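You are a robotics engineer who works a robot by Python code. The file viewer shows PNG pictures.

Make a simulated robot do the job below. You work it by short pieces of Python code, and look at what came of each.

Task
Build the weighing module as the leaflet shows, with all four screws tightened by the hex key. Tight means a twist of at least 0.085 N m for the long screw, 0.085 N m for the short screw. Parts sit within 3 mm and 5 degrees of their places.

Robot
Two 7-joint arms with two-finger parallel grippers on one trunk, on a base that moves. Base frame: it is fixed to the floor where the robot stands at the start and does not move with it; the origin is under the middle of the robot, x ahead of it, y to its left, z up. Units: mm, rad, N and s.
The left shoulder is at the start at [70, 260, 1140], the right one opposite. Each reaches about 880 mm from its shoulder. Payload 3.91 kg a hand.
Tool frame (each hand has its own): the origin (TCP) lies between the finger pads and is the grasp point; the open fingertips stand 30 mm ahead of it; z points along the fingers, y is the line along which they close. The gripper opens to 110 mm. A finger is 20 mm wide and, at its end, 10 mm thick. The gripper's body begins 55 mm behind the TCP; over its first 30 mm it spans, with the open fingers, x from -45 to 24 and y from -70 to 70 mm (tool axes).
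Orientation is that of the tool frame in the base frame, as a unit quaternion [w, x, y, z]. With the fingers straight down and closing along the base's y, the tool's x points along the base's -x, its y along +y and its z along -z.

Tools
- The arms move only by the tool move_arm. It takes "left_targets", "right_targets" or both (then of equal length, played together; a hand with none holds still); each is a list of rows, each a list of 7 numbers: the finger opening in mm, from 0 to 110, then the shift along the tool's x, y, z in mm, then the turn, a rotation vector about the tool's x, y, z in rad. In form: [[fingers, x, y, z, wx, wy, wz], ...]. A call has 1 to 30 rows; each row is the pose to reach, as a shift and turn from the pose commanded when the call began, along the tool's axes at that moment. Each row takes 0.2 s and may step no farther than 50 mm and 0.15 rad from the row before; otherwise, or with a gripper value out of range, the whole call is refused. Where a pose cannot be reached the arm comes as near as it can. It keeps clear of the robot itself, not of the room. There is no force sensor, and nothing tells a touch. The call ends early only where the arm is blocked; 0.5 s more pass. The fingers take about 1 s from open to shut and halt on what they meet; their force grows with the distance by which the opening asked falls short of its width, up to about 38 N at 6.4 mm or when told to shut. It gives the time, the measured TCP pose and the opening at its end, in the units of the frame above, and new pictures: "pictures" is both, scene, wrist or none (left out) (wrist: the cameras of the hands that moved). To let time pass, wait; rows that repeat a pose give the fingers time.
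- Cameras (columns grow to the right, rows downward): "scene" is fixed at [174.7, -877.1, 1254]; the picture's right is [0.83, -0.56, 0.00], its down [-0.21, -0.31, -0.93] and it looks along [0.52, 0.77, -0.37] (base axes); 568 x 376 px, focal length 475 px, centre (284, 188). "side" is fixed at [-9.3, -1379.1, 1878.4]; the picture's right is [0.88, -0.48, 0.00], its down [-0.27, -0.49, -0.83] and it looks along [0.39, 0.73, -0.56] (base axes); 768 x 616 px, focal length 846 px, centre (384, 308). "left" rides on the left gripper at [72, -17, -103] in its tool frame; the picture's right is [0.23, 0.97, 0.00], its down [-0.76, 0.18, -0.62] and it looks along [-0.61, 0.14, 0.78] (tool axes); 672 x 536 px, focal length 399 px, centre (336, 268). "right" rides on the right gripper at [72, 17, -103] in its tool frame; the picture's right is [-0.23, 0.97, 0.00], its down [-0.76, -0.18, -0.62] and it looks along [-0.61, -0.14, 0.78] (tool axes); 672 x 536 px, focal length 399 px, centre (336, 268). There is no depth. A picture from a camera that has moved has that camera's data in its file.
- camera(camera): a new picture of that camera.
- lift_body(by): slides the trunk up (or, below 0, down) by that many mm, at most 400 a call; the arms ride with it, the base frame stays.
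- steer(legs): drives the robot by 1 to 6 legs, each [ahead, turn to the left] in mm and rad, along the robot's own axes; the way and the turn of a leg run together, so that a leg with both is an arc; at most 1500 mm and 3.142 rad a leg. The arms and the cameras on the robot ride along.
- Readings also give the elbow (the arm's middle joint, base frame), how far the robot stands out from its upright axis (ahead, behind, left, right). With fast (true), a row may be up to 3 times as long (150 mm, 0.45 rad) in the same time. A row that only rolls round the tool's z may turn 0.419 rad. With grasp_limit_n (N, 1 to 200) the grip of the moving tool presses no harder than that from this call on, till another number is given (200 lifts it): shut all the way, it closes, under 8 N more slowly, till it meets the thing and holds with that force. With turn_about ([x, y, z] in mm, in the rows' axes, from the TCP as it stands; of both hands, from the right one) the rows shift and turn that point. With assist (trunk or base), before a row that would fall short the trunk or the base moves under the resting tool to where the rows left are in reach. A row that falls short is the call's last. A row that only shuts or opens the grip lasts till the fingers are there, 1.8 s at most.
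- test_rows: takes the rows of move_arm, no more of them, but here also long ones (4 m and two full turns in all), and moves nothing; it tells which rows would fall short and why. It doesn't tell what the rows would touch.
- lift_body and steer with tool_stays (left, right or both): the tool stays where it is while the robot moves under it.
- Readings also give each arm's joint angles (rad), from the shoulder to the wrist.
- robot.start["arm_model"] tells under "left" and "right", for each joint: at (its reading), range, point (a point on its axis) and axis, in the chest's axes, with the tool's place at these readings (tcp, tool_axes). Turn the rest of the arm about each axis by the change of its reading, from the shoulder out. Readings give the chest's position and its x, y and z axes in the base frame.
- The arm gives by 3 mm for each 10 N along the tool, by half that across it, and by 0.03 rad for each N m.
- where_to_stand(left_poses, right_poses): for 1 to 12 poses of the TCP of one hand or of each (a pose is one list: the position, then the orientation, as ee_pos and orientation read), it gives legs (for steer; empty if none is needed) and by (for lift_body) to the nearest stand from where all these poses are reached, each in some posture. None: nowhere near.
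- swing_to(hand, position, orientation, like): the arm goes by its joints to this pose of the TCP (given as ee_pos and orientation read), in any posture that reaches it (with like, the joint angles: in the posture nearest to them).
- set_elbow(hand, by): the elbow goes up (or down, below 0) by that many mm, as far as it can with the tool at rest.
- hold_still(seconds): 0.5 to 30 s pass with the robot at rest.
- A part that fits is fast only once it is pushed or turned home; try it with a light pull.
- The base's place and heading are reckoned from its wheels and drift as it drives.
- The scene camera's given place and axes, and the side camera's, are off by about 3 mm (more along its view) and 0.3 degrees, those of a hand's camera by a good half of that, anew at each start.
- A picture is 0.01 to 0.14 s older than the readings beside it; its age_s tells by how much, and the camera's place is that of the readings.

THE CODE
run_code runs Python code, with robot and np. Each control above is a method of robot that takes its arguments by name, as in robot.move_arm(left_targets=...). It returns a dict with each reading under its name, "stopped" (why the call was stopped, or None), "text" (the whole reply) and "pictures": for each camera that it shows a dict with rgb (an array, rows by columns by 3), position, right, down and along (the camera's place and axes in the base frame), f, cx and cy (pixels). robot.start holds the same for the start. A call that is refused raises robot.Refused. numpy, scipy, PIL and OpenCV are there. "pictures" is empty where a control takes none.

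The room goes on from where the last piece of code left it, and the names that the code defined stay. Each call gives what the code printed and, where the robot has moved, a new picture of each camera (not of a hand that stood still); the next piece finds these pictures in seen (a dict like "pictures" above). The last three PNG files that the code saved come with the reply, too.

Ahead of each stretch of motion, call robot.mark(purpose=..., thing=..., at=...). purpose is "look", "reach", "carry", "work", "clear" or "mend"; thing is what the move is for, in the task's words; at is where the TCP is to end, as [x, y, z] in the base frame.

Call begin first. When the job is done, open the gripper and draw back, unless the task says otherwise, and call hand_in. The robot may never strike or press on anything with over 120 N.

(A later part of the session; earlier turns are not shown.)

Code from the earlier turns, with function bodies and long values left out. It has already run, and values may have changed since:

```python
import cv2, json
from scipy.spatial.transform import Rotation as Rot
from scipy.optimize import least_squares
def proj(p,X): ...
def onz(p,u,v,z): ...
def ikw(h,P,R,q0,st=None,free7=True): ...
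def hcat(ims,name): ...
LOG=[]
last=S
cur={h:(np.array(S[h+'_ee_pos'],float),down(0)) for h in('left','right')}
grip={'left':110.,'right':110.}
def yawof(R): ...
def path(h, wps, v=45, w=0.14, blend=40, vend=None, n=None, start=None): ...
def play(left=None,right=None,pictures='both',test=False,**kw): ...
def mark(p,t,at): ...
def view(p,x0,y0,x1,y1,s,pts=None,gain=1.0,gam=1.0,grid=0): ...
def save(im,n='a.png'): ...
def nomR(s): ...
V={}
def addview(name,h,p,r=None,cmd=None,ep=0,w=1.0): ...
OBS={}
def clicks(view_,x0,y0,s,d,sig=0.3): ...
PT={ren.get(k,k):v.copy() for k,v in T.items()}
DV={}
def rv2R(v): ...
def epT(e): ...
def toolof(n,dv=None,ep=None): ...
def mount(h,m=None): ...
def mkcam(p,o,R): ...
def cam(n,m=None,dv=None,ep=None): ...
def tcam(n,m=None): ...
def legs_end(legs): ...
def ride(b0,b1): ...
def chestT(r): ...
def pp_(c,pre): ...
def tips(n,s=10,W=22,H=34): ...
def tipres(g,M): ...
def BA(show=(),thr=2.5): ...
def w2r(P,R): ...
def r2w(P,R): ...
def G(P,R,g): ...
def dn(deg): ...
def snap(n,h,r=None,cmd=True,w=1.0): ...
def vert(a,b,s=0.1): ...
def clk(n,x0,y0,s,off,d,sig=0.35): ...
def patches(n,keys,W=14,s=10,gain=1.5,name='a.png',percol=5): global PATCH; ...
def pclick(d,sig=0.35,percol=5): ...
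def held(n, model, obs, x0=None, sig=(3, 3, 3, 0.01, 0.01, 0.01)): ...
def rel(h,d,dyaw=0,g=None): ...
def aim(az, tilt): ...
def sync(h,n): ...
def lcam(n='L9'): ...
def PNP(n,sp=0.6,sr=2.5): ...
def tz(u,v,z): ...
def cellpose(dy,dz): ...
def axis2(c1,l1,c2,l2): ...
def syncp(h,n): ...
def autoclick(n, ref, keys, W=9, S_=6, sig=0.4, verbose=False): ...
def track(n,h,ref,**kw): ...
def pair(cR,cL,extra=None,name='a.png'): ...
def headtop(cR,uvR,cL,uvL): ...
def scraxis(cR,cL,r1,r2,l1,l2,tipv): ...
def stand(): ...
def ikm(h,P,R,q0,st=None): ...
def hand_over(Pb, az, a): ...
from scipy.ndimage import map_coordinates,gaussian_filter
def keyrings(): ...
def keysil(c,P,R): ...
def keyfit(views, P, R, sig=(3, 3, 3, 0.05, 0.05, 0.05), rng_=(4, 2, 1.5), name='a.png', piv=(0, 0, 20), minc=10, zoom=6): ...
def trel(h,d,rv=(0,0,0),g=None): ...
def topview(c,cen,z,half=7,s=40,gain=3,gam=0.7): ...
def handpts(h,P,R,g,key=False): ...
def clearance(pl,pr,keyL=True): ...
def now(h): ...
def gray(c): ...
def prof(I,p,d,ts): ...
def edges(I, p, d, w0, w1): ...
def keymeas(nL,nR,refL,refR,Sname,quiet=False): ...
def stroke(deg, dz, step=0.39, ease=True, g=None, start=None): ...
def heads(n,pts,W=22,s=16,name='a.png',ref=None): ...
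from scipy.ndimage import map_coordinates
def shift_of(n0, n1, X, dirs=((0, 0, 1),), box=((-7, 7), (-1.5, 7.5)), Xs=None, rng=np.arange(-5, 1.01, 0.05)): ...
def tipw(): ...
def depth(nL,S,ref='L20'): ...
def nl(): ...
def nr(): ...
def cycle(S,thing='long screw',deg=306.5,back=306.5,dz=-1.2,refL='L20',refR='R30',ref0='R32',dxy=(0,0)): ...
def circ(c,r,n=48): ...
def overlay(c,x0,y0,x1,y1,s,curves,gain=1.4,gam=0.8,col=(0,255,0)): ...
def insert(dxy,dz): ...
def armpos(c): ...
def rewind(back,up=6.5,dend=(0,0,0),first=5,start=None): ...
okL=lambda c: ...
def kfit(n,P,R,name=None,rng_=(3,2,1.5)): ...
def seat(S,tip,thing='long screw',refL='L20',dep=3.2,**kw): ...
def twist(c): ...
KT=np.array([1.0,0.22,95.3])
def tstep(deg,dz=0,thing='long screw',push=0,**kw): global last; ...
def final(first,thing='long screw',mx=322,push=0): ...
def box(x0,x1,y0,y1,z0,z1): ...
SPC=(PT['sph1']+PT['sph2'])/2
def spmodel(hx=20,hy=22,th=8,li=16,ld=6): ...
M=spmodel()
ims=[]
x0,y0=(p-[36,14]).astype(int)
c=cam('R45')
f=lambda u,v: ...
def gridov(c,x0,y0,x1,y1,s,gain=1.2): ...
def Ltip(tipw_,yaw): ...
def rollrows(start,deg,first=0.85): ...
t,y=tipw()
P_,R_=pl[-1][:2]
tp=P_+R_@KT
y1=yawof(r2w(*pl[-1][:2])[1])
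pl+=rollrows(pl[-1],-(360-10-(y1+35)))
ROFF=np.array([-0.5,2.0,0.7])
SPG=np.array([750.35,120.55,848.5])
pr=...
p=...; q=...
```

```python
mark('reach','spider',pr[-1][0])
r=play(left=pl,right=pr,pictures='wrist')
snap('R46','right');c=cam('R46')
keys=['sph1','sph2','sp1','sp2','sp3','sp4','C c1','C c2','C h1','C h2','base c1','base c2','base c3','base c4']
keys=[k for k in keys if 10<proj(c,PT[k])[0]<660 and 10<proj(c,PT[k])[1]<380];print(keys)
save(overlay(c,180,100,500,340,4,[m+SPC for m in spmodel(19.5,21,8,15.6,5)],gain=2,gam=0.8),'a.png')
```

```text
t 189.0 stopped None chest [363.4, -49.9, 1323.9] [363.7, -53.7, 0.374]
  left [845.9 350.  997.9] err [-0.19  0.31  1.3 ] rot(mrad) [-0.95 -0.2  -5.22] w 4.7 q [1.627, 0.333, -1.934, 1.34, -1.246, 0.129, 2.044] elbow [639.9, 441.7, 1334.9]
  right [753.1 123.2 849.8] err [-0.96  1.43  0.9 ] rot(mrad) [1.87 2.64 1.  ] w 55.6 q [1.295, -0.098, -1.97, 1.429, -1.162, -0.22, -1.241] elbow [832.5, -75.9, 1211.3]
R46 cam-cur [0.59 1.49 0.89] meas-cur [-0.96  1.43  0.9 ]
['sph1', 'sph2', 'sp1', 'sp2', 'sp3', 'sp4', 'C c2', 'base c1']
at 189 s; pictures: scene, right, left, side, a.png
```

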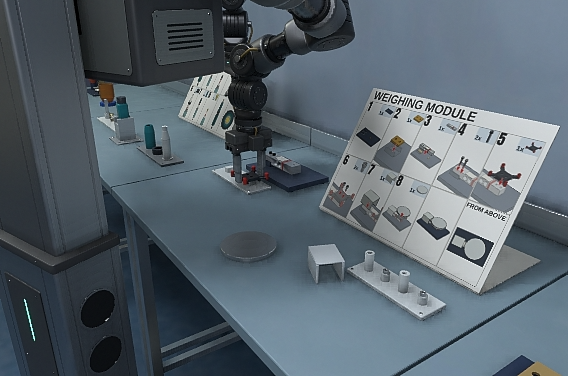

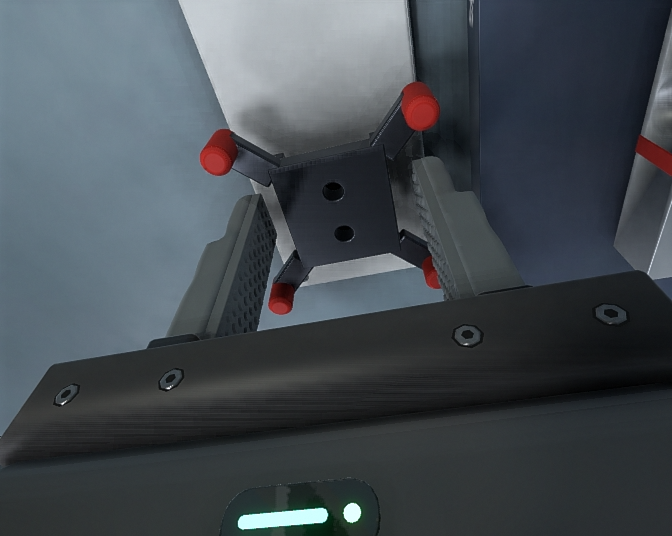

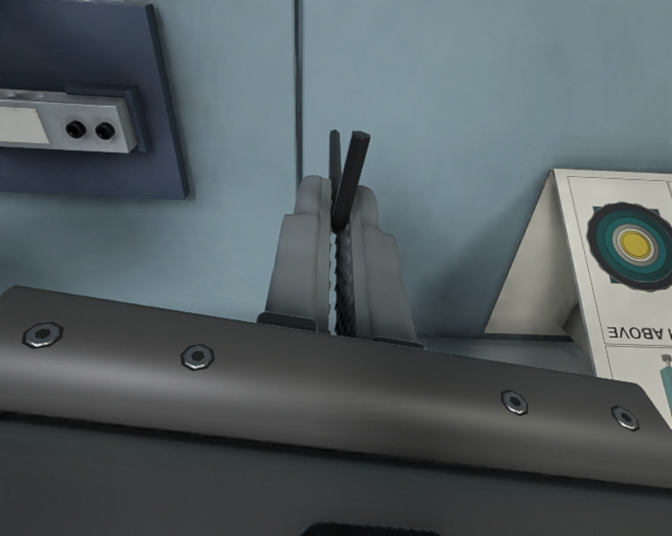

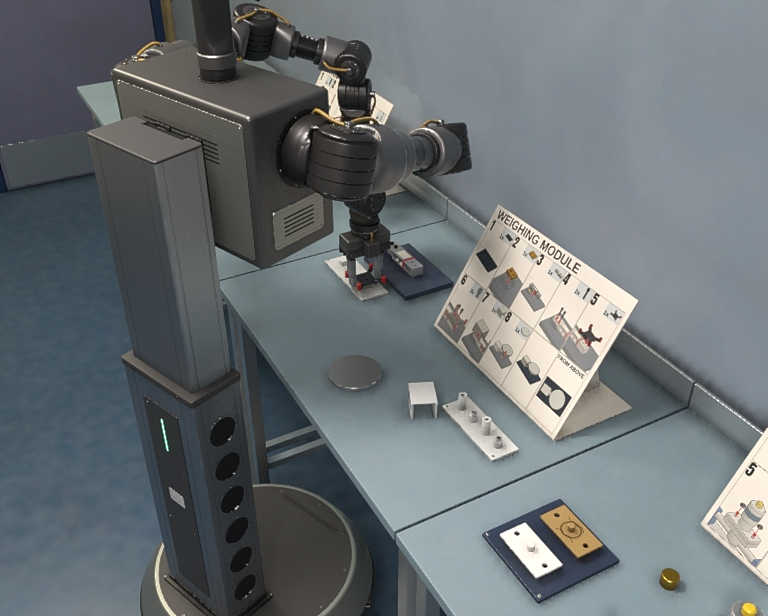

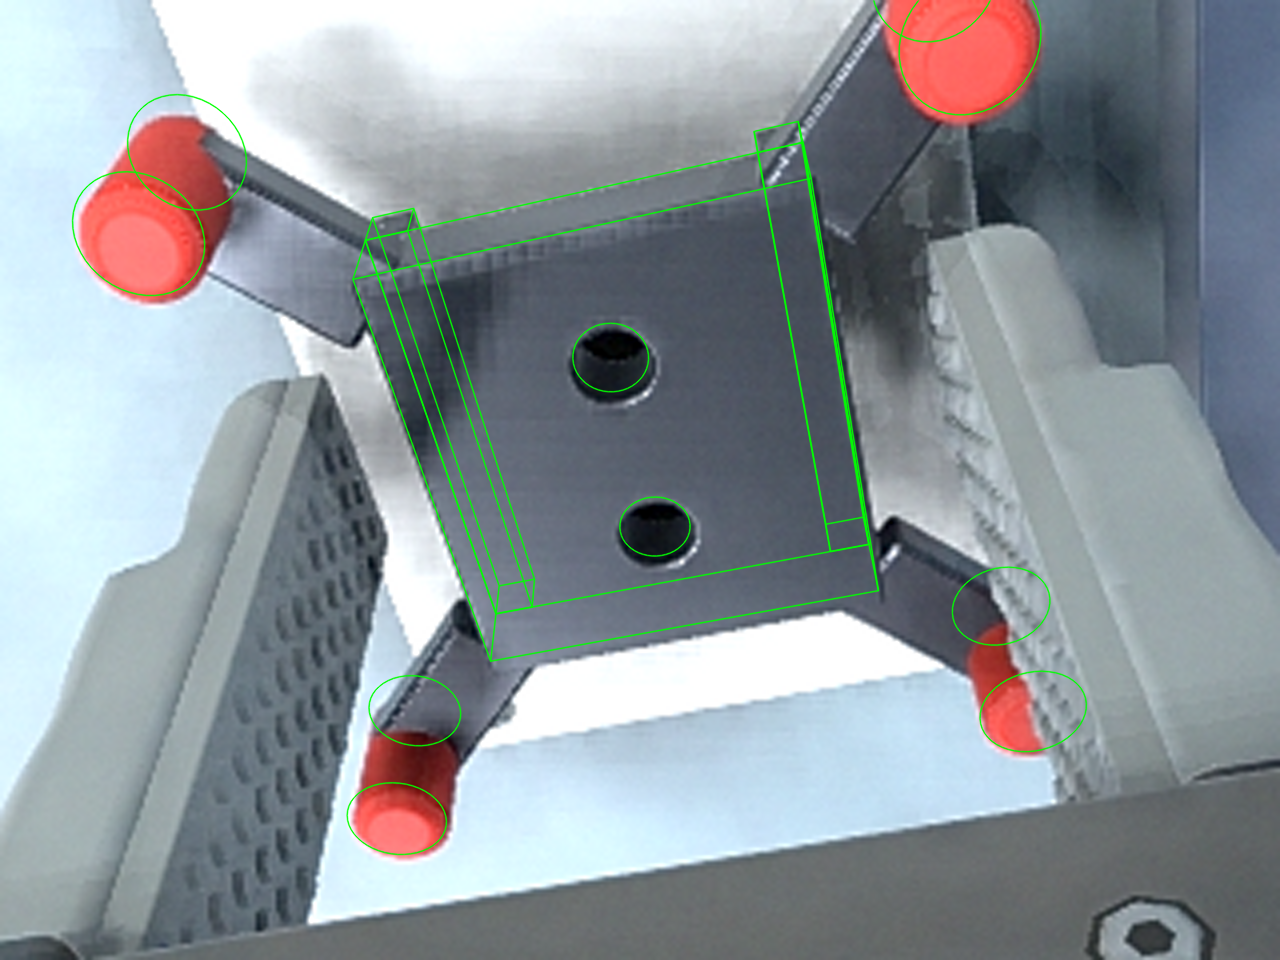

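```python
for k,(u,v) in {'sph2':(613,365.5),'sph1':(657.5,534.5),'sp2':(137,254),'sp3':(965,68),'sp1':(400,830)}.items(): OBS[('R46',k)]=(180+u/4,100+v/4,0.4)
Pt,Rt=PNP('R46',1.0,4)
d=np.array([SPC[0]-Pt[0],0,0]);print(d)
mark('reach','spider',cur['right'][0])
dd=d if abs(d[0])>0.5 else d*0
r=play(right=[rel('right',dd,g=46),rel('right',dd,g=0)] if dd[0] else [rel('right',dd,g=0)],pictures='wrist',grasp_limit_n=200)
snap('R47','right');patches('R47',['sph1','sph2','sp1','sp2','sp3'],W=16,s=11)
```

```text
R46 tool [751.03 120.76 848.81] yaw -90.07 tilt [-6.11 -1.1 ] | -cmd [0.18 2.21 1.01] [-1.1   6.11 -1.16] maxres 2.4
[-0.78  0.    0.  ]
t 190.3 stopped None chest [363.2, -50.1, 1323.9] [363.7, -53.7, 0.374]
  right [753.9 122.5 849.3] err [0.62 0.74 0.4 ] rot(mrad) [1.87 2.64 1.  ] w 39.8 q [1.293, -0.096, -1.97, 1.433, -1.162, -0.22, -1.241] elbow [832.5, -75.9, 1211.3]
R47 cam-cur [-0.68  0.71  0.56] meas-cur [0.62 0.74 0.4 ]
Traceback (most recent call last):
  File "code132", line 7, in <module>
    snap('R47','right');patches('R47',['sph1','sph2','sp1','sp2','sp3'],W=16,s=11)
                        ~~~~~~~^^^^^^^^^^^^^^^^^^^^^^^^^^^^^^^^^^^^^^^^^^^^^^^^^^^
  File "code32", line 13, in patches
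    cv2.putText(im,k,(4,14),0,0.5,(255,255,0),1);ims.append(np.pad(im,((0,300-2*W*s),(0,300-2*W*s),(0,0))));PATCH.append((n,k,x0,y0,s))
                                                            ~~~~~~^^^^^^^^^^^^^^^^^^^^^^^^^^^^^^^^^^^^^^^^
ValueError: index can't contain negative values
at 190 s; pictures: scene, right, side
```

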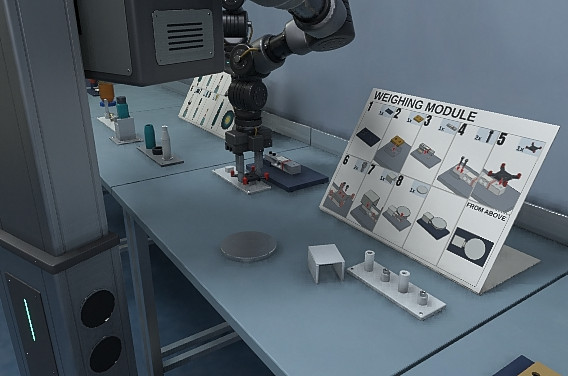

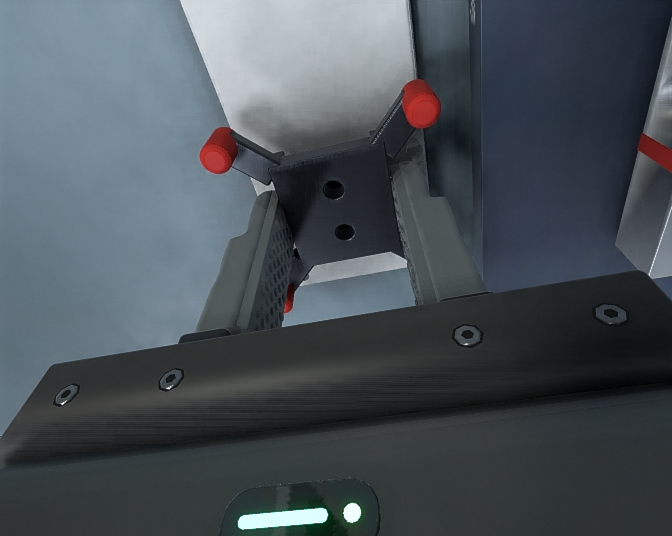

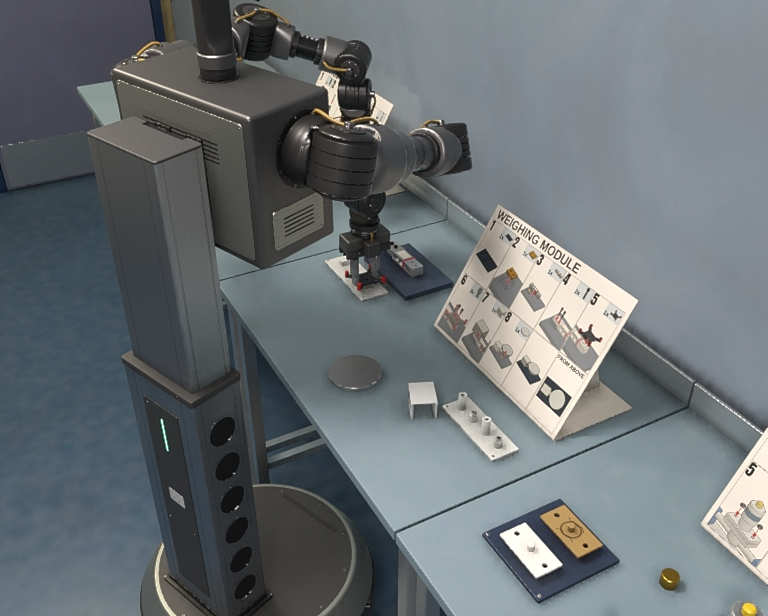

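```python
CC=(PT['C h1']+PT['C h2'])/2;print(CC,SPC)
ROFF=np.array([0.0,1.8,0.9])
pr=path('right',[G(np.array([750.3,120.3,892])-ROFF,dn(-90),0),G(np.array([CC[0],CC[1]-0.2,896])-ROFF,dn(-90),0),G(np.array([CC[0],CC[1]-0.2,881])-ROFF,dn(-90),0)],v=24,blend=24)
print(len(pr),np.round([r2w(p,R)[0] for p,R,g in pr],0).tolist(),min(clearance([now('left')],pr)))
mark('carry','spider',pr[-1][0])
r=play(right=pr,pictures='wrist')
snap('R48','right');c=cam('R48')
keys=['C c1','C c2','C c3','C c4','C bN','C bF','S1','S2','base c1','base c2','base c3','base c4','pk FNo','pk FFo']
keys=[k for k in keys if 10<proj(c,PT[k])[0]<660 and 10<proj(c,PT[k])[1]<340];print(keys)
save(view(c,150,0,520,340,3.6,[proj(c,PT[k]) for k in keys],gain=1.8,gam=0.8),'a.png')
```

```text
[868.16  96.9  844.21] [750.25 120.41 828.2 ]
9 [[750.0, 119.0, 861.0], [751.0, 118.0, 884.0], [767.0, 115.0, 892.0], [790.0, 111.0, 892.0], [812.0, 106.0, 893.0], [835.0, 101.0, 894.0], [859.0, 97.0, 895.0], [868.0, 95.0, 887.0], [868.0, 95.0, 880.0]] 82
t 192.5 stopped None chest [363.4, -49.9, 1323.9] [363.7, -53.7, 0.374]
  right [871.7 100.6 881.2] err [0.14 1.64 0.04] rot(mrad) [1.87 2.64 1.  ] w 39.8 q [1.396, 0.023, -1.963, 1.255, -1.14, -0.044, -1.52] elbow [863.3, -115.2, 1247.0]
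R48 cam-cur [-0.29  1.21 -0.05] meas-cur [0.14 1.64 0.04]
['C c1', 'C c2', 'C bN', 'C bF', 'base c1', 'base c4']
at 193 s; pictures: scene, right, side, a.png
```

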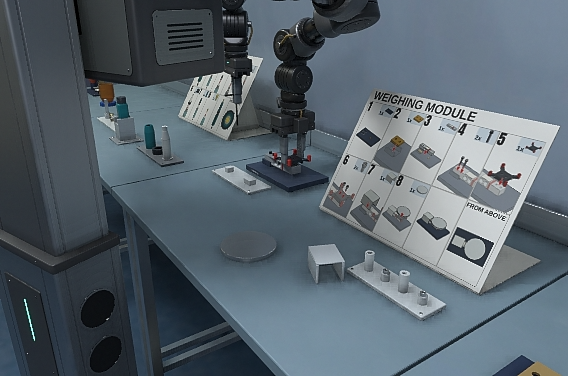

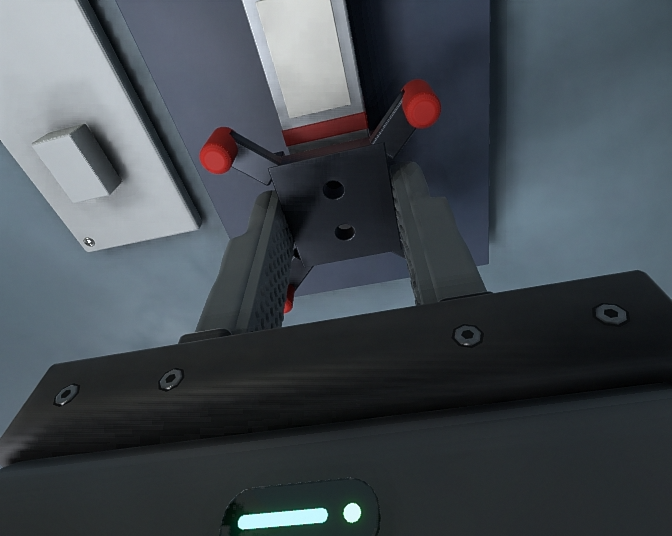

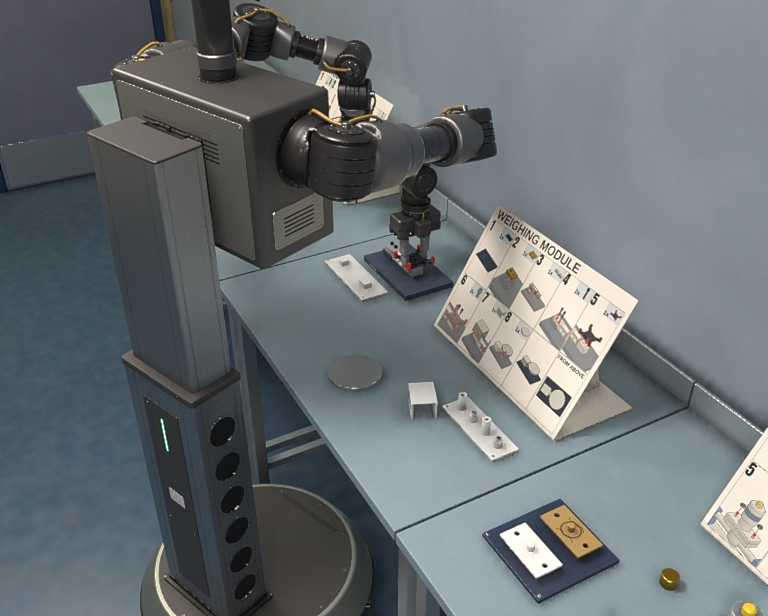

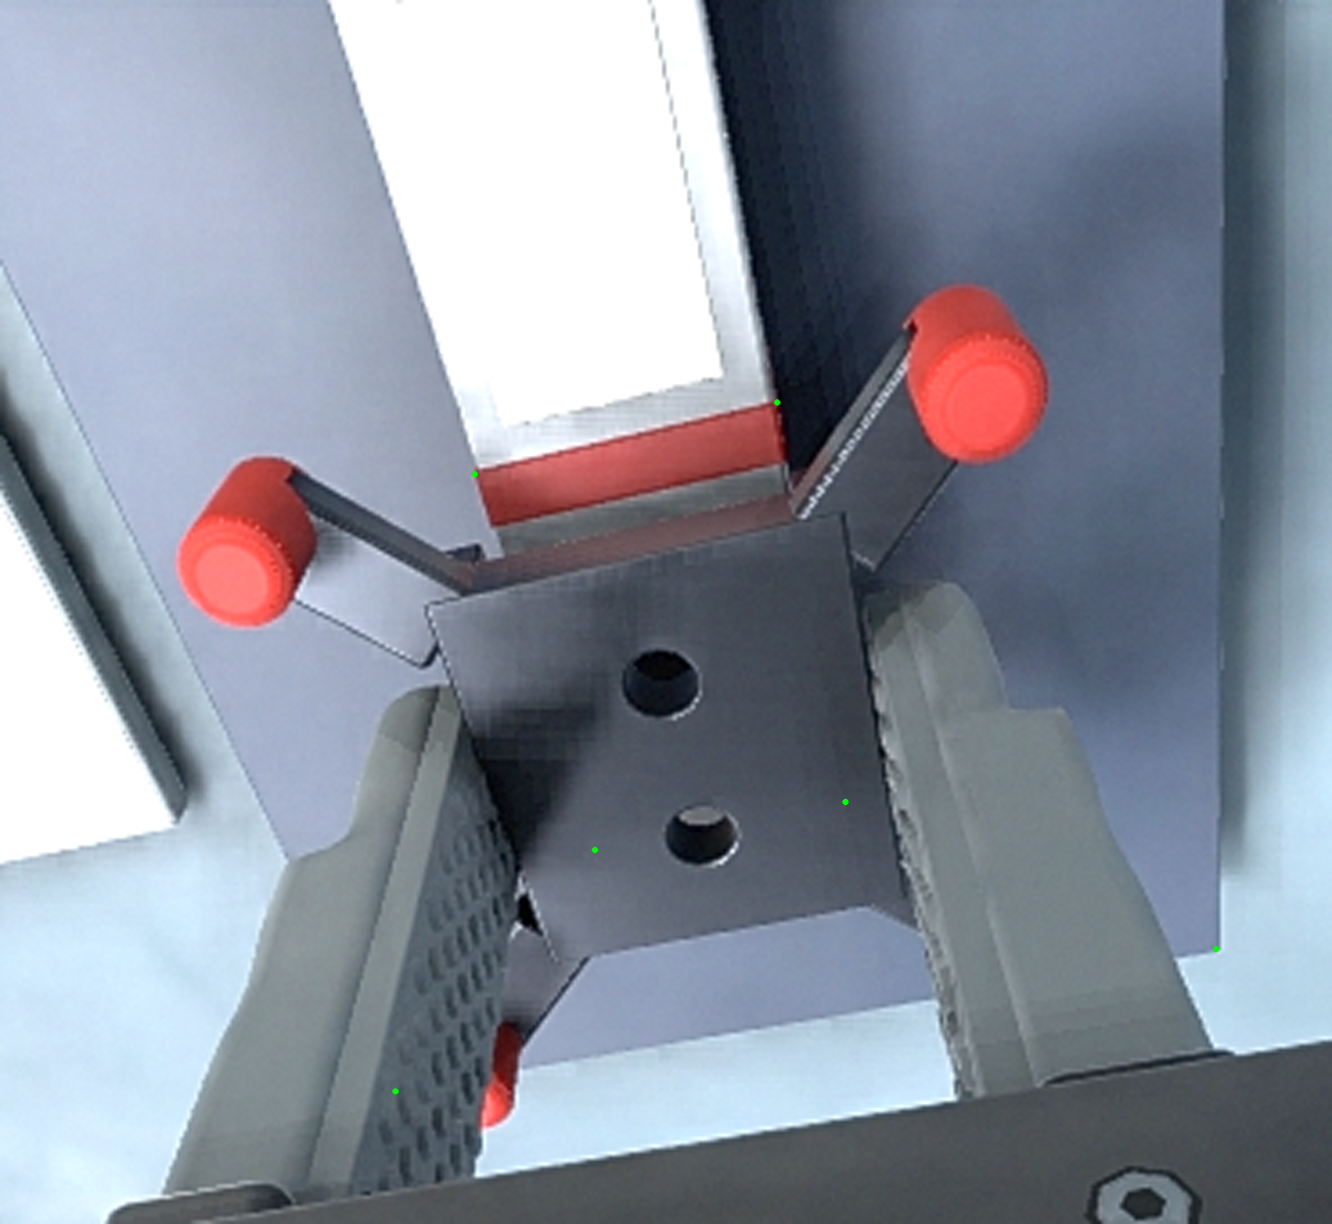

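```python
def rect(c,xs,ys,z,ch=None):
    X,Y=np.meshgrid(xs,ys);q=proj(c,np.c_[X.ravel(),Y.ravel(),np.full(X.size,z)])-0.5
    im=c['rgb'].astype(float);chs=[im[...,ch]] if ch is not None else [im[...,i] for i in range(3)]
    o=np.stack([map_coordinates(a,[q[:,1],q[:,0]],order=3,mode='nearest').reshape(X.shape) for a in chs],-1);return o[...,0] if ch is not None else o
def edge1(v,ts,t0,w=1.5,k=6):
    g=np.abs(v[2*k:]-v[:-2*k]);tt=ts[k:-k];m=np.abs(tt-t0)<w;i=np.argmax(g*m);sel=(np.abs(tt-tt[i])<0.6)&(g>0.5*g[i]);return (tt[sel]*g[sel]).sum()/g[sel].sum()
def holec(c,X,r=5.0,z=None):
    xs=X[0]+np.arange(-r,r+.01,.1);ys=X[1]+np.arange(-r,r+.01,.1);I=rect(c,xs,ys,X[2] if z is None else z).mean(-1)
    from scipy.ndimage import binary_fill_holes
    rim=np.median(np.r_[I[0],I[-1],I[:,0],I[:,-1]]);lo=np.percentile(I,8);m=binary_fill_holes(I<(rim*0.62+lo*0.38))
    return np.array([xs[np.where(m)[1]].mean(),ys[np.where(m)[0]].mean(),np.sqrt(m.sum()*0.01/np.pi)*2])
def cellmeas(n,holes=True):
    c=cam(n);ts=np.arange(112,140,0.05);o={}
    for nm,xs in(('N',np.arange(857,864,.5)),('F',np.arange(872,879,.5))):
        v=rect(c,xs,ts,844.2,1).mean(1);o['b1'+nm]=edge1(v,ts,BY[0]);o['b2'+nm]=edge1(v,ts,BY[1])
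    ts=np.arange(848,888,0.05)
    for nm,ys in(('a',np.arange(131,138,.5)),('b',np.arange(156,163,.5))):
        v=rect(c,ts,ys,844.2,1).mean(0);o['xN'+nm]=edge1(v,ts,853.1,1.2);o['xF'+nm]=edge1(v,ts,883.1,1.2)
    print(n,{k:round(float(v),2) for k,v in o.items()},*( [holec(c,PT['C h1']),holec(c,PT['C h2'])] if holes else []));return o
print(PT['C bN'],PT['C bF'])
ims=[np.clip(rect(cam(n),np.arange(845,892,.12),np.arange(170,72,-.12),844.2)*1.2,0,255).astype(np.uint8) for n in('L43','L23','L34','R48')]
hcat(ims,'a.png')
```

```text
[853.18 124.08 844.28] [883.61 124.38 844.86]
at 193 s; pictures: a.png
```

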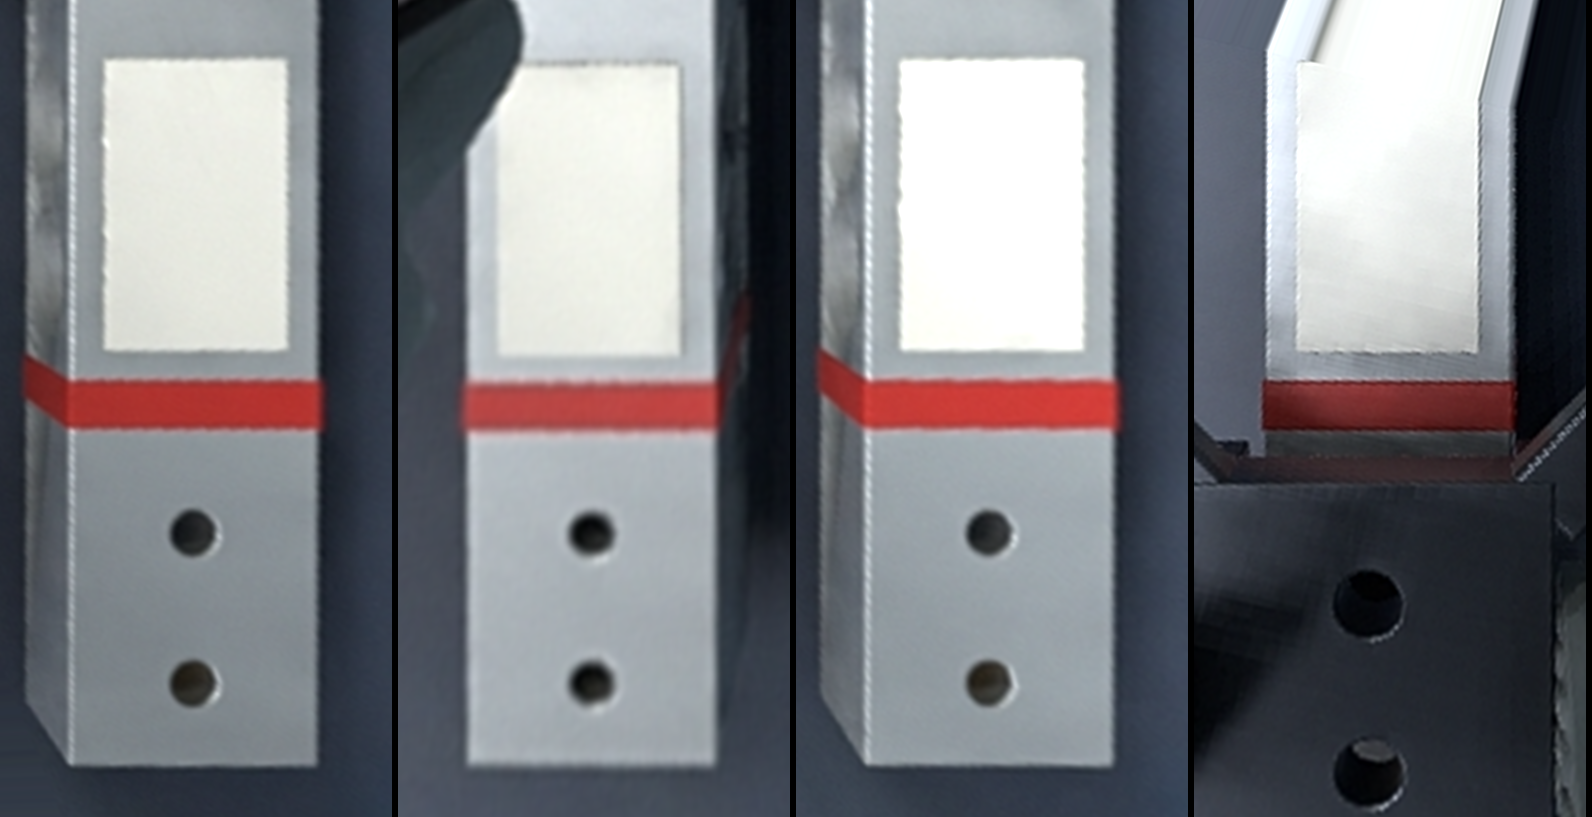

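```python
BY=(118.4,124.35)
for n in('L43','L34','L40','L42'): cellmeas(n)
def linefit(n,segs,d0=None,sig=(1,1,1,4,4,4),w=2.0,show=False):
    # refine a view's pose on straight 3-D edges; segs: (A,B,channel)
    d=DV.get(n,np.zeros(6)) if d0 is None else d0
    for it in range(3):
        c=cam(n,dv=d);obs=[]
        for A,B_,ch in segs:
            I=gaussian_filter(c['rgb'][...,ch].astype(float),0.5);A=np.array(A,float);B_=np.array(B_,float);a,b=proj(c,A),proj(c,B_);u=(b-a)/np.linalg.norm(b-a);nn=np.array([-u[1],u[0]])
            for s in(0.17,0.5,0.83):
                ts=np.arange(-w-1,w+1.01,0.1);pr=0
                Xs=A+np.outer(np.linspace(s-0.16,s+0.16,9),B_-A);ps=proj(c,Xs)
                if ps.min()<4 or ps[:,0].max()>667: continue
                for p in ps: pr=pr+map_coordinates(I,[p[1]+ts*nn[1]-.5,p[0]+ts*nn[0]-.5],order=3)
                g=np.abs(pr[10:]-pr[:-10])/9;i=g.argmax()
                if g[i]>4 and 0<i<len(g)-1: obs.append((Xs[4],nn,ps[4]+ts[i+5]*nn))
        f=lambda d:np.r_[[(proj(cam(n,dv=d),X)-p)@nn/0.4 for X,nn,p in obs],d/np.array(sig)]
        s=least_squares(f,d,loss='soft_l1');d=s.x
    DV[n]=d;Pt,Rt=toolof(n);C=r2w(*cur[V[n]['h']])
    print(n,len(obs),'rms',np.sqrt(np.mean(s.fun[:-6]**2)).round(2),'tool',Pt,'yaw',round(yawof(Rt),2),'tilt',Rt[:2,2]*1000,'-cmd',Pt-C[0]);return Pt,Rt
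cellmeas('R48',False)
print({k:PT[k] for k in('base c1','base c2','base c3','base c4')})
c=cam('R48');save(view(c,260,135,420,275,8,None,gain=3,gam=0.75),'a.png')
```

```text
L43 {'b1N': 118.59, 'b2N': 124.43, 'b1F': 118.57, 'b2F': 124.41, 'xNa': 853.18, 'xFa': 883.08, 'xNb': 853.2, 'xFb': 883.1} [867.97  88.04   5.55] [868.   106.1    5.56]
L34 {'b1N': 118.62, 'b2N': 124.45, 'b1F': 118.6, 'b2F': 124.43, 'xNa': 853.18, 'xFa': 883.08, 'xNb': 853.23, 'xFb': 883.1} [867.96  88.09   5.49] [868.01 106.1    5.49]
L40 {'b1N': 118.59, 'b2N': 124.4, 'b1F': 118.57, 'b2F': 124.38, 'xNa': 853.15, 'xFa': 883.07, 'xNb': 853.18, 'xFb': 883.03} [867.98  88.06   5.55] [867.97 106.08   5.52]
L42 {'b1N': 118.55, 'b2N': 124.38, 'b1F': 118.57, 'b2F': 124.37, 'xNa': 853.16, 'xFa': 883.07, 'xNb': 853.18, 'xFb': 883.08} [867.94  88.04   5.51] [868.   106.07   5.54]
R48 {'b1N': 118.4, 'b2N': 124.4, 'b1F': 118.33, 'b2F': 124.34, 'xNa': 853.6, 'xFa': 883.25, 'xNb': 853.68, 'xFb': 883.65}
{'base c1': array([803.45,  21.89, 816.28]), 'base c2': array([803.08, 230.92, 816.22]), 'base c3': array([932.37, 231.2 , 816.4 ]), 'base c4': array([932.91,  22.37, 816.18])}
at 193 s; pictures: a.png
```

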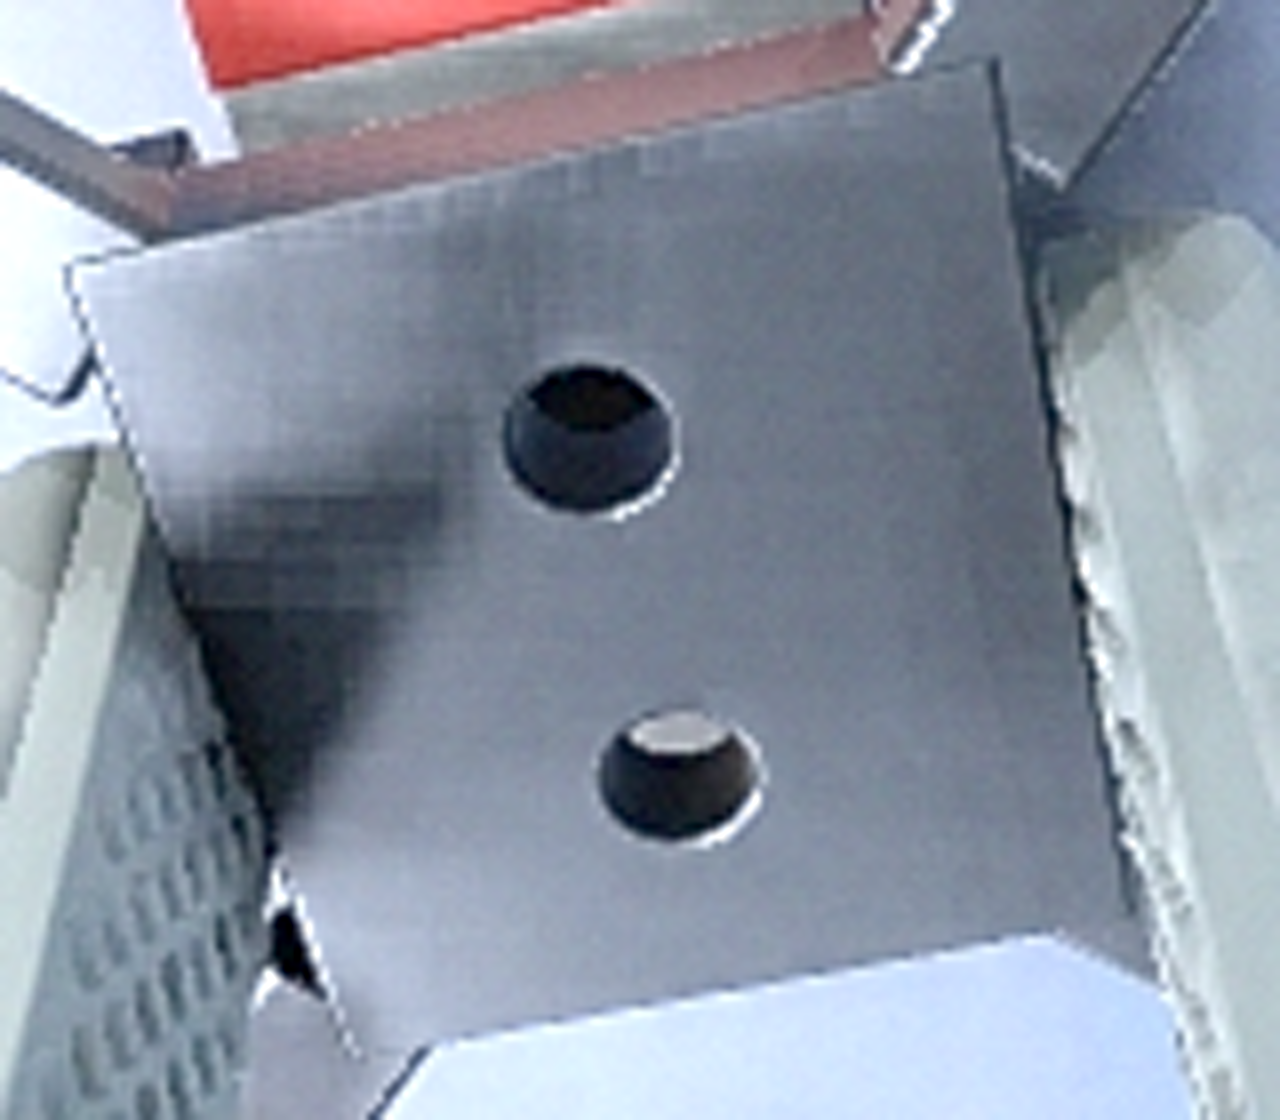

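```python
CC=np.array([868.13,97.0,844.2])
SEG=[([853.15,127,844.2],[853.15,160,844.2],1),([883.1,127,844.2],[883.1,150,844.2],1),([855,124.55,844.5],[881,124.55,844.5],1),([855,118.55,844.5],[880,118.55,844.5],1),
     ([932.85,30,816.2],[932.55,150,816.3],1),([803.35,75,816.25],[803.2,150,816.25],1),([826,22.0,816.25],[878,22.2,816.25],1)]
Pt,Rt=linefit('R48',SEG)
tc=tcam('R48');z=lambda u,v:np.array([260+u/8,135+v/8])
pts={'h2':([0,9,0],z(592.5,441)),'h1':([0,-9,0],z(682,776.5)),'p2':([-31.8,31.65,9.95],np.array([150+237/3.6,577/3.6])),'p3':([31.8,31.65,9.95],np.array([150+987/3.6,398/3.6]))}
lines=[([-20,21,0],[-20,-21,0],[z(68,265),z(360,1055)]),([20,21,0],[20,-21,0],[z(995,60),z(1135,910)]),([-20,21,0],[20,21,0],[z(68,265),z(995,60)]),([-20,-21,0],[20,-21,0],[z(430,1047),z(1040,933)])]
R0s=dn(-90).T;P0s=R0s@(SPC-np.array([750.25,120.3,848.5]))
def spres(x):
    R=R0s@rv2R(x[3:6]/1000);P=P0s+x[:3];sc=np.array([1+x[6]/20,1+x[7]/21,1]);r=[]
    for X,uv in pts.values(): r+=list((proj(tc,P+R@np.array(X,float))-uv)/0.35)
    for A,B_,us in lines:
        a,b=proj(tc,P+R@(np.array(A)*sc)),proj(tc,P+R@(np.array(B_)*sc));u=(b-a)/np.linalg.norm(b-a);r+=[((p-a)@[-u[1],u[0]])/0.35 for p in us]
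    return np.r_[r,x/[3,3,0.5,6,6,10,0.15,1]]
s=least_squares(spres,np.zeros(8));print(s.x,np.abs(s.fun).max())
SPT=(P0s+s.x[:3],R0s@rv2R(s.x[3:6]/1000));print('in tool',SPT[0])
def spworld(n):
    Pt,Rt=toolof(n);P=Pt+Rt@SPT[0];R=Rt@SPT[1];B0=P+R@[0,0,-8]
    print('hub underside centre',B0,'to go',CC-B0,'rot',Rot.from_matrix(R).as_rotvec()*1000);return CC-B0
d=spworld('R48')
```

```text
R48 20 rms 0.33 tool [867.83  95.96 880.28] yaw -89.83 tilt [-2.39  2.56] -cmd [-0.33  1.06  0.18]
[  0.69   0.15  -0.33 -14.33  -0.82   5.72  -0.35   0.63] 2.388067818524985
in tool [ 0.8   0.15 19.97]
hub underside centre [867.92  96.72 852.32] to go [ 0.21  0.28 -8.12] rot [-11.76   1.53   8.68]
at 193 s; pictures: none, as the robot has not moved
```

```python
pr=[rel('right',[0.2,0.3,dz],dyaw=-0.35) for dz in(-1.5,-4,-7,-8.6)]
mark('carry','spider',pr[-1][0])
r=play(right=pr,pictures='wrist')
snap('R49','right');linefit('R49',SEG);d=spworld('R49')
c=cam('R49')
hcat([view(c,260,115,420,275,5,None,gain=3,gam=0.75),view(cam('R48'),260,115,420,275,5,None,gain=3,gam=0.75)],'a.png')
```

```text
t 193.6 stopped None chest [363.3, -50.1, 1323.9] [363.7, -53.7, 0.374]
  right [872.4 100.7 873.1] err [0.65 1.43 0.54] rot(mrad) [ 0.46  4.05 -1.38] w 39.8 q [1.381, 0.012, -1.972, 1.227, -1.127, -0.045, -1.529] elbow [857.4, -110.7, 1240.4]
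R49 cam-cur [0.08 3.22 0.36] meas-cur [0.65 1.43 0.54]
R49 17 rms 1.65 tool [868.64  97.36 872.22] yaw -90.48 tilt [-4.29  4.74] -cmd [0.27 2.16 0.72]
hub underside centre [868.67  98.18 844.25] to go [-0.54 -1.18 -0.05] rot [-9.59  3.53 -2.68]
at 194 s; pictures: scene, right, side, a.png
```

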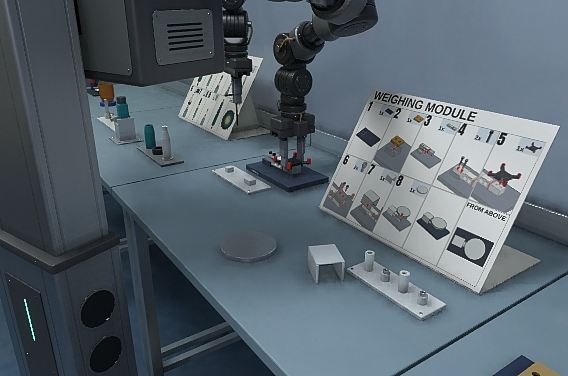

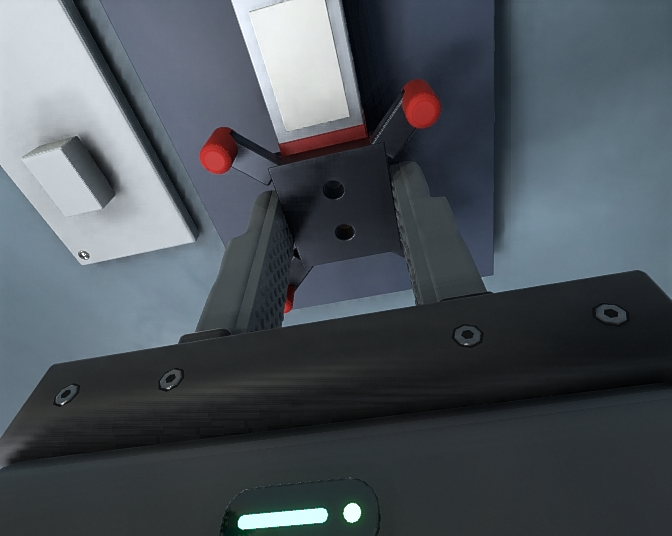

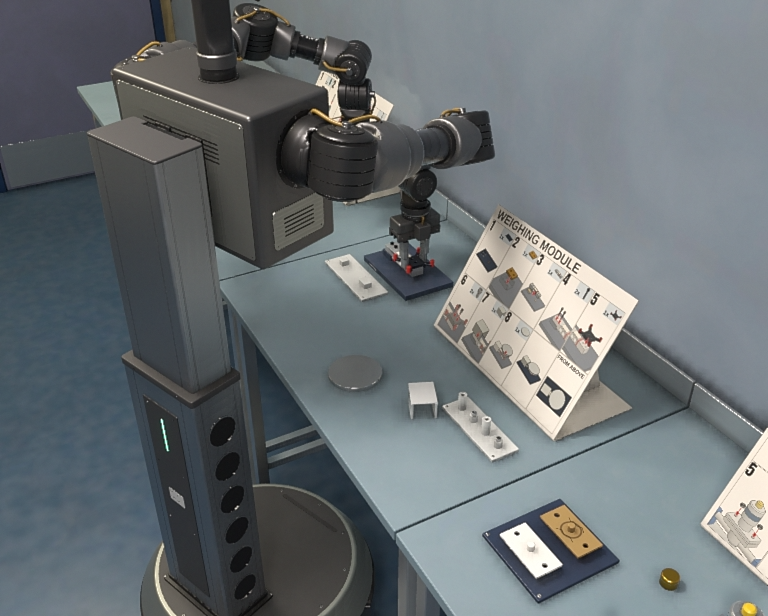

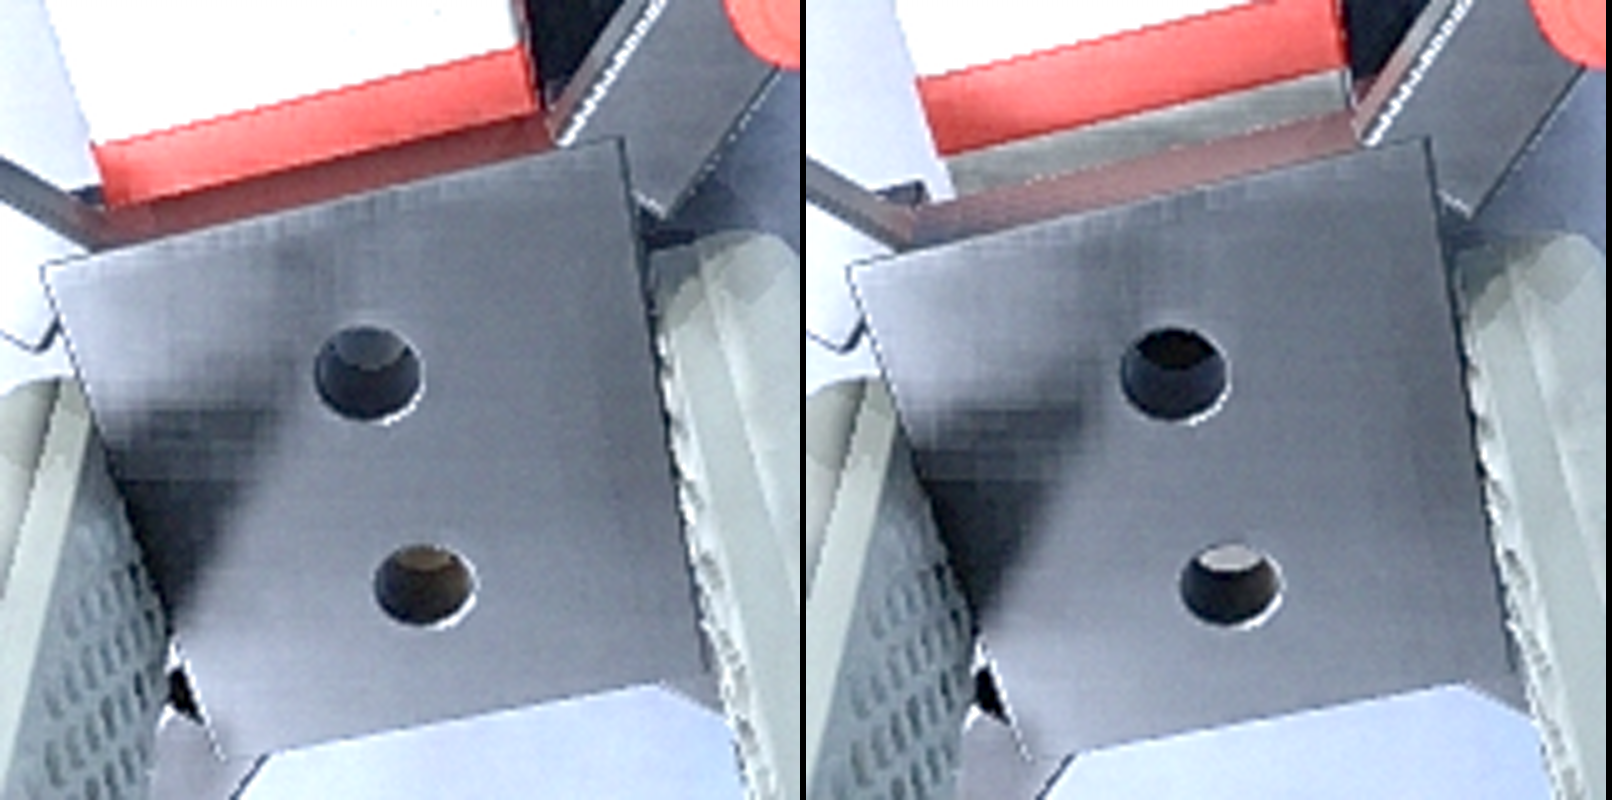

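```python
SEG2=[s_ for i,s_ in enumerate(SEG) if i!=3]
DV['R49']=np.zeros(6);linefit('R49',SEG2,w=4);linefit('R49',SEG2);d=spworld('R49')
def spshow(n,name='a.png'):
    c=cam(n);Pt,Rt=toolof(n);P=Pt+Rt@SPT[0];R=Rt@SPT[1]
    im=overlay(c,260,115,420,275,7,[P+m@R.T for m in box(-19.65,19.65,-21.6,21.6,-8,0)+[circ([0,y,z_],3.4) for y in(-9,9) for z_ in(0,-8)]],gain=3,gam=0.75)
    for cv in [circ(CC+[0,y,0],2.9) for y in(-9,9)]+[np.array([A,B_]) for A,B_,_ in SEG]:
        p=((proj(c,np.array(cv))-[260,115])*7-0.5);cv2.polylines(im,[np.round(p*16).astype(np.int32)],False,(0,200,255),1,cv2.LINE_AA,4)
    save(im,name)
spshow('R49')
```

```text
R49 17 rms 1.62 tool [868.64  97.34 872.23] yaw -90.49 tilt [-4.33  4.99] -cmd [0.28 2.14 0.73]
R49 17 rms 1.62 tool [868.64  97.33 872.21] yaw -90.48 tilt [-4.24  5.24] -cmd [0.28 2.13 0.71]
hub underside centre [868.68  98.17 844.25] to go [-0.55 -1.17 -0.05] rot [-9.1   3.48 -2.57]
at 194 s; pictures: a.png
```

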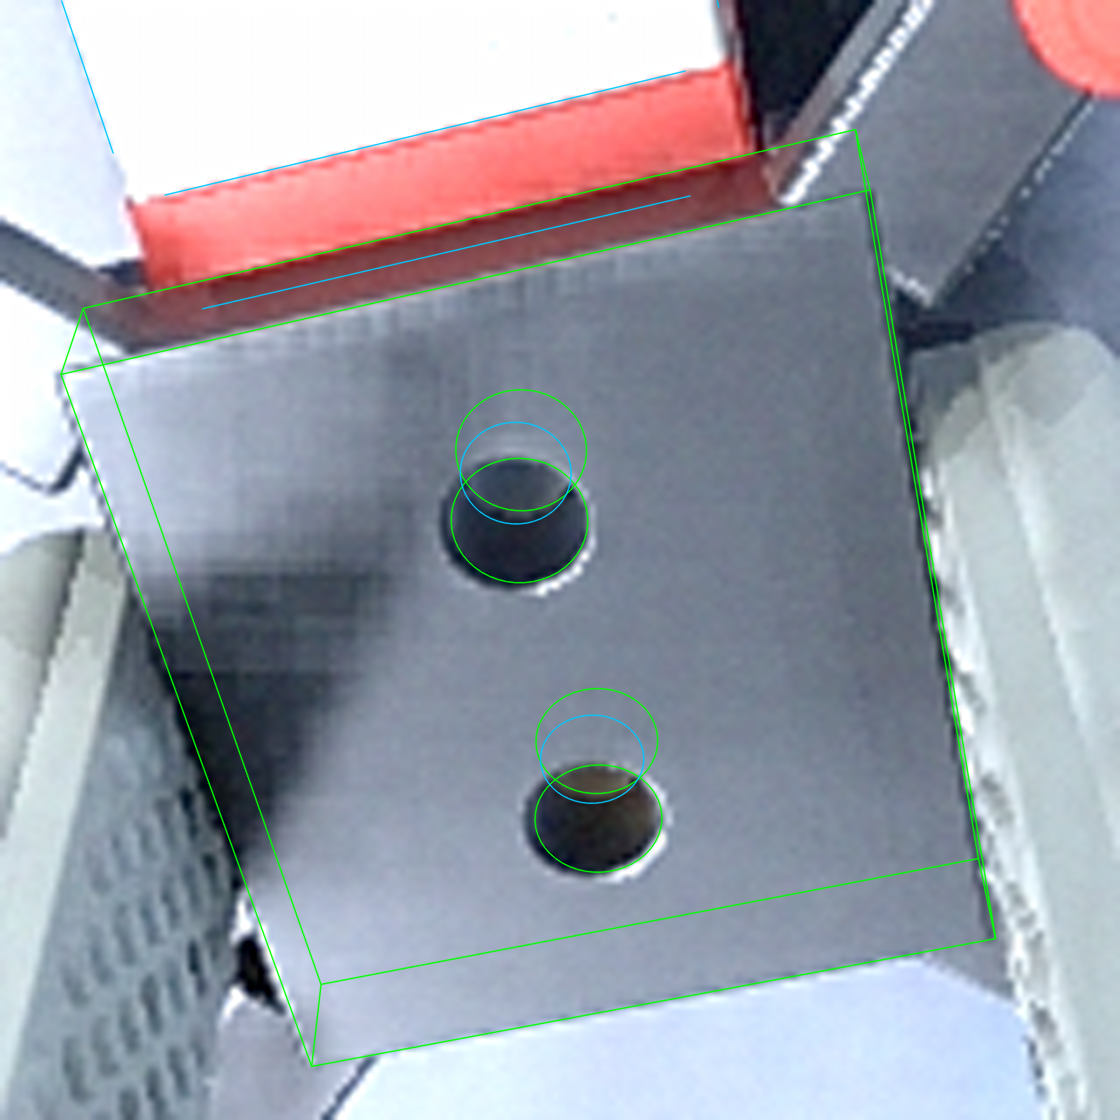

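```python
pr=[rel('right',[-0.25,-0.6,0.2]),rel('right',[-0.5,-1.15,0.0])]
mark('carry','spider',pr[-1][0])
r=play(right=pr,pictures='wrist')
snap('R50','right');linefit('R50',SEG2,w=4);linefit('R50',SEG2);d=spworld('R50');spshow('R50')
```

```text
t 194.2 stopped None chest [363.4, -50.0, 1323.9] [363.7, -53.7, 0.374]
  right [870.9  99.6 873.4] err [-0.36  1.48  0.84] rot(mrad) [0.46 1.22 1.45] w 39.8 q [1.381, 0.017, -1.97, 1.237, -1.127, -0.051, -1.524] elbow [858.9, -114.0, 1241.8]
R50 cam-cur [-1.29  1.96  0.72] meas-cur [-0.36  1.48  0.84]
R50 17 rms 0.53 tool [867.54  95.79 871.79] yaw -90.23 tilt [-1.78  2.87] -cmd [-0.32  1.74  0.29]
R50 17 rms 0.53 tool [867.55  95.77 871.75] yaw -90.22 tilt [-1.92  3.03] -cmd [-0.31  1.72  0.25]
hub underside centre [867.65  96.54 843.79] to go [0.48 0.46 0.41] rot [-11.3    1.12   1.84]
at 194 s; pictures: scene, side, a.png
```

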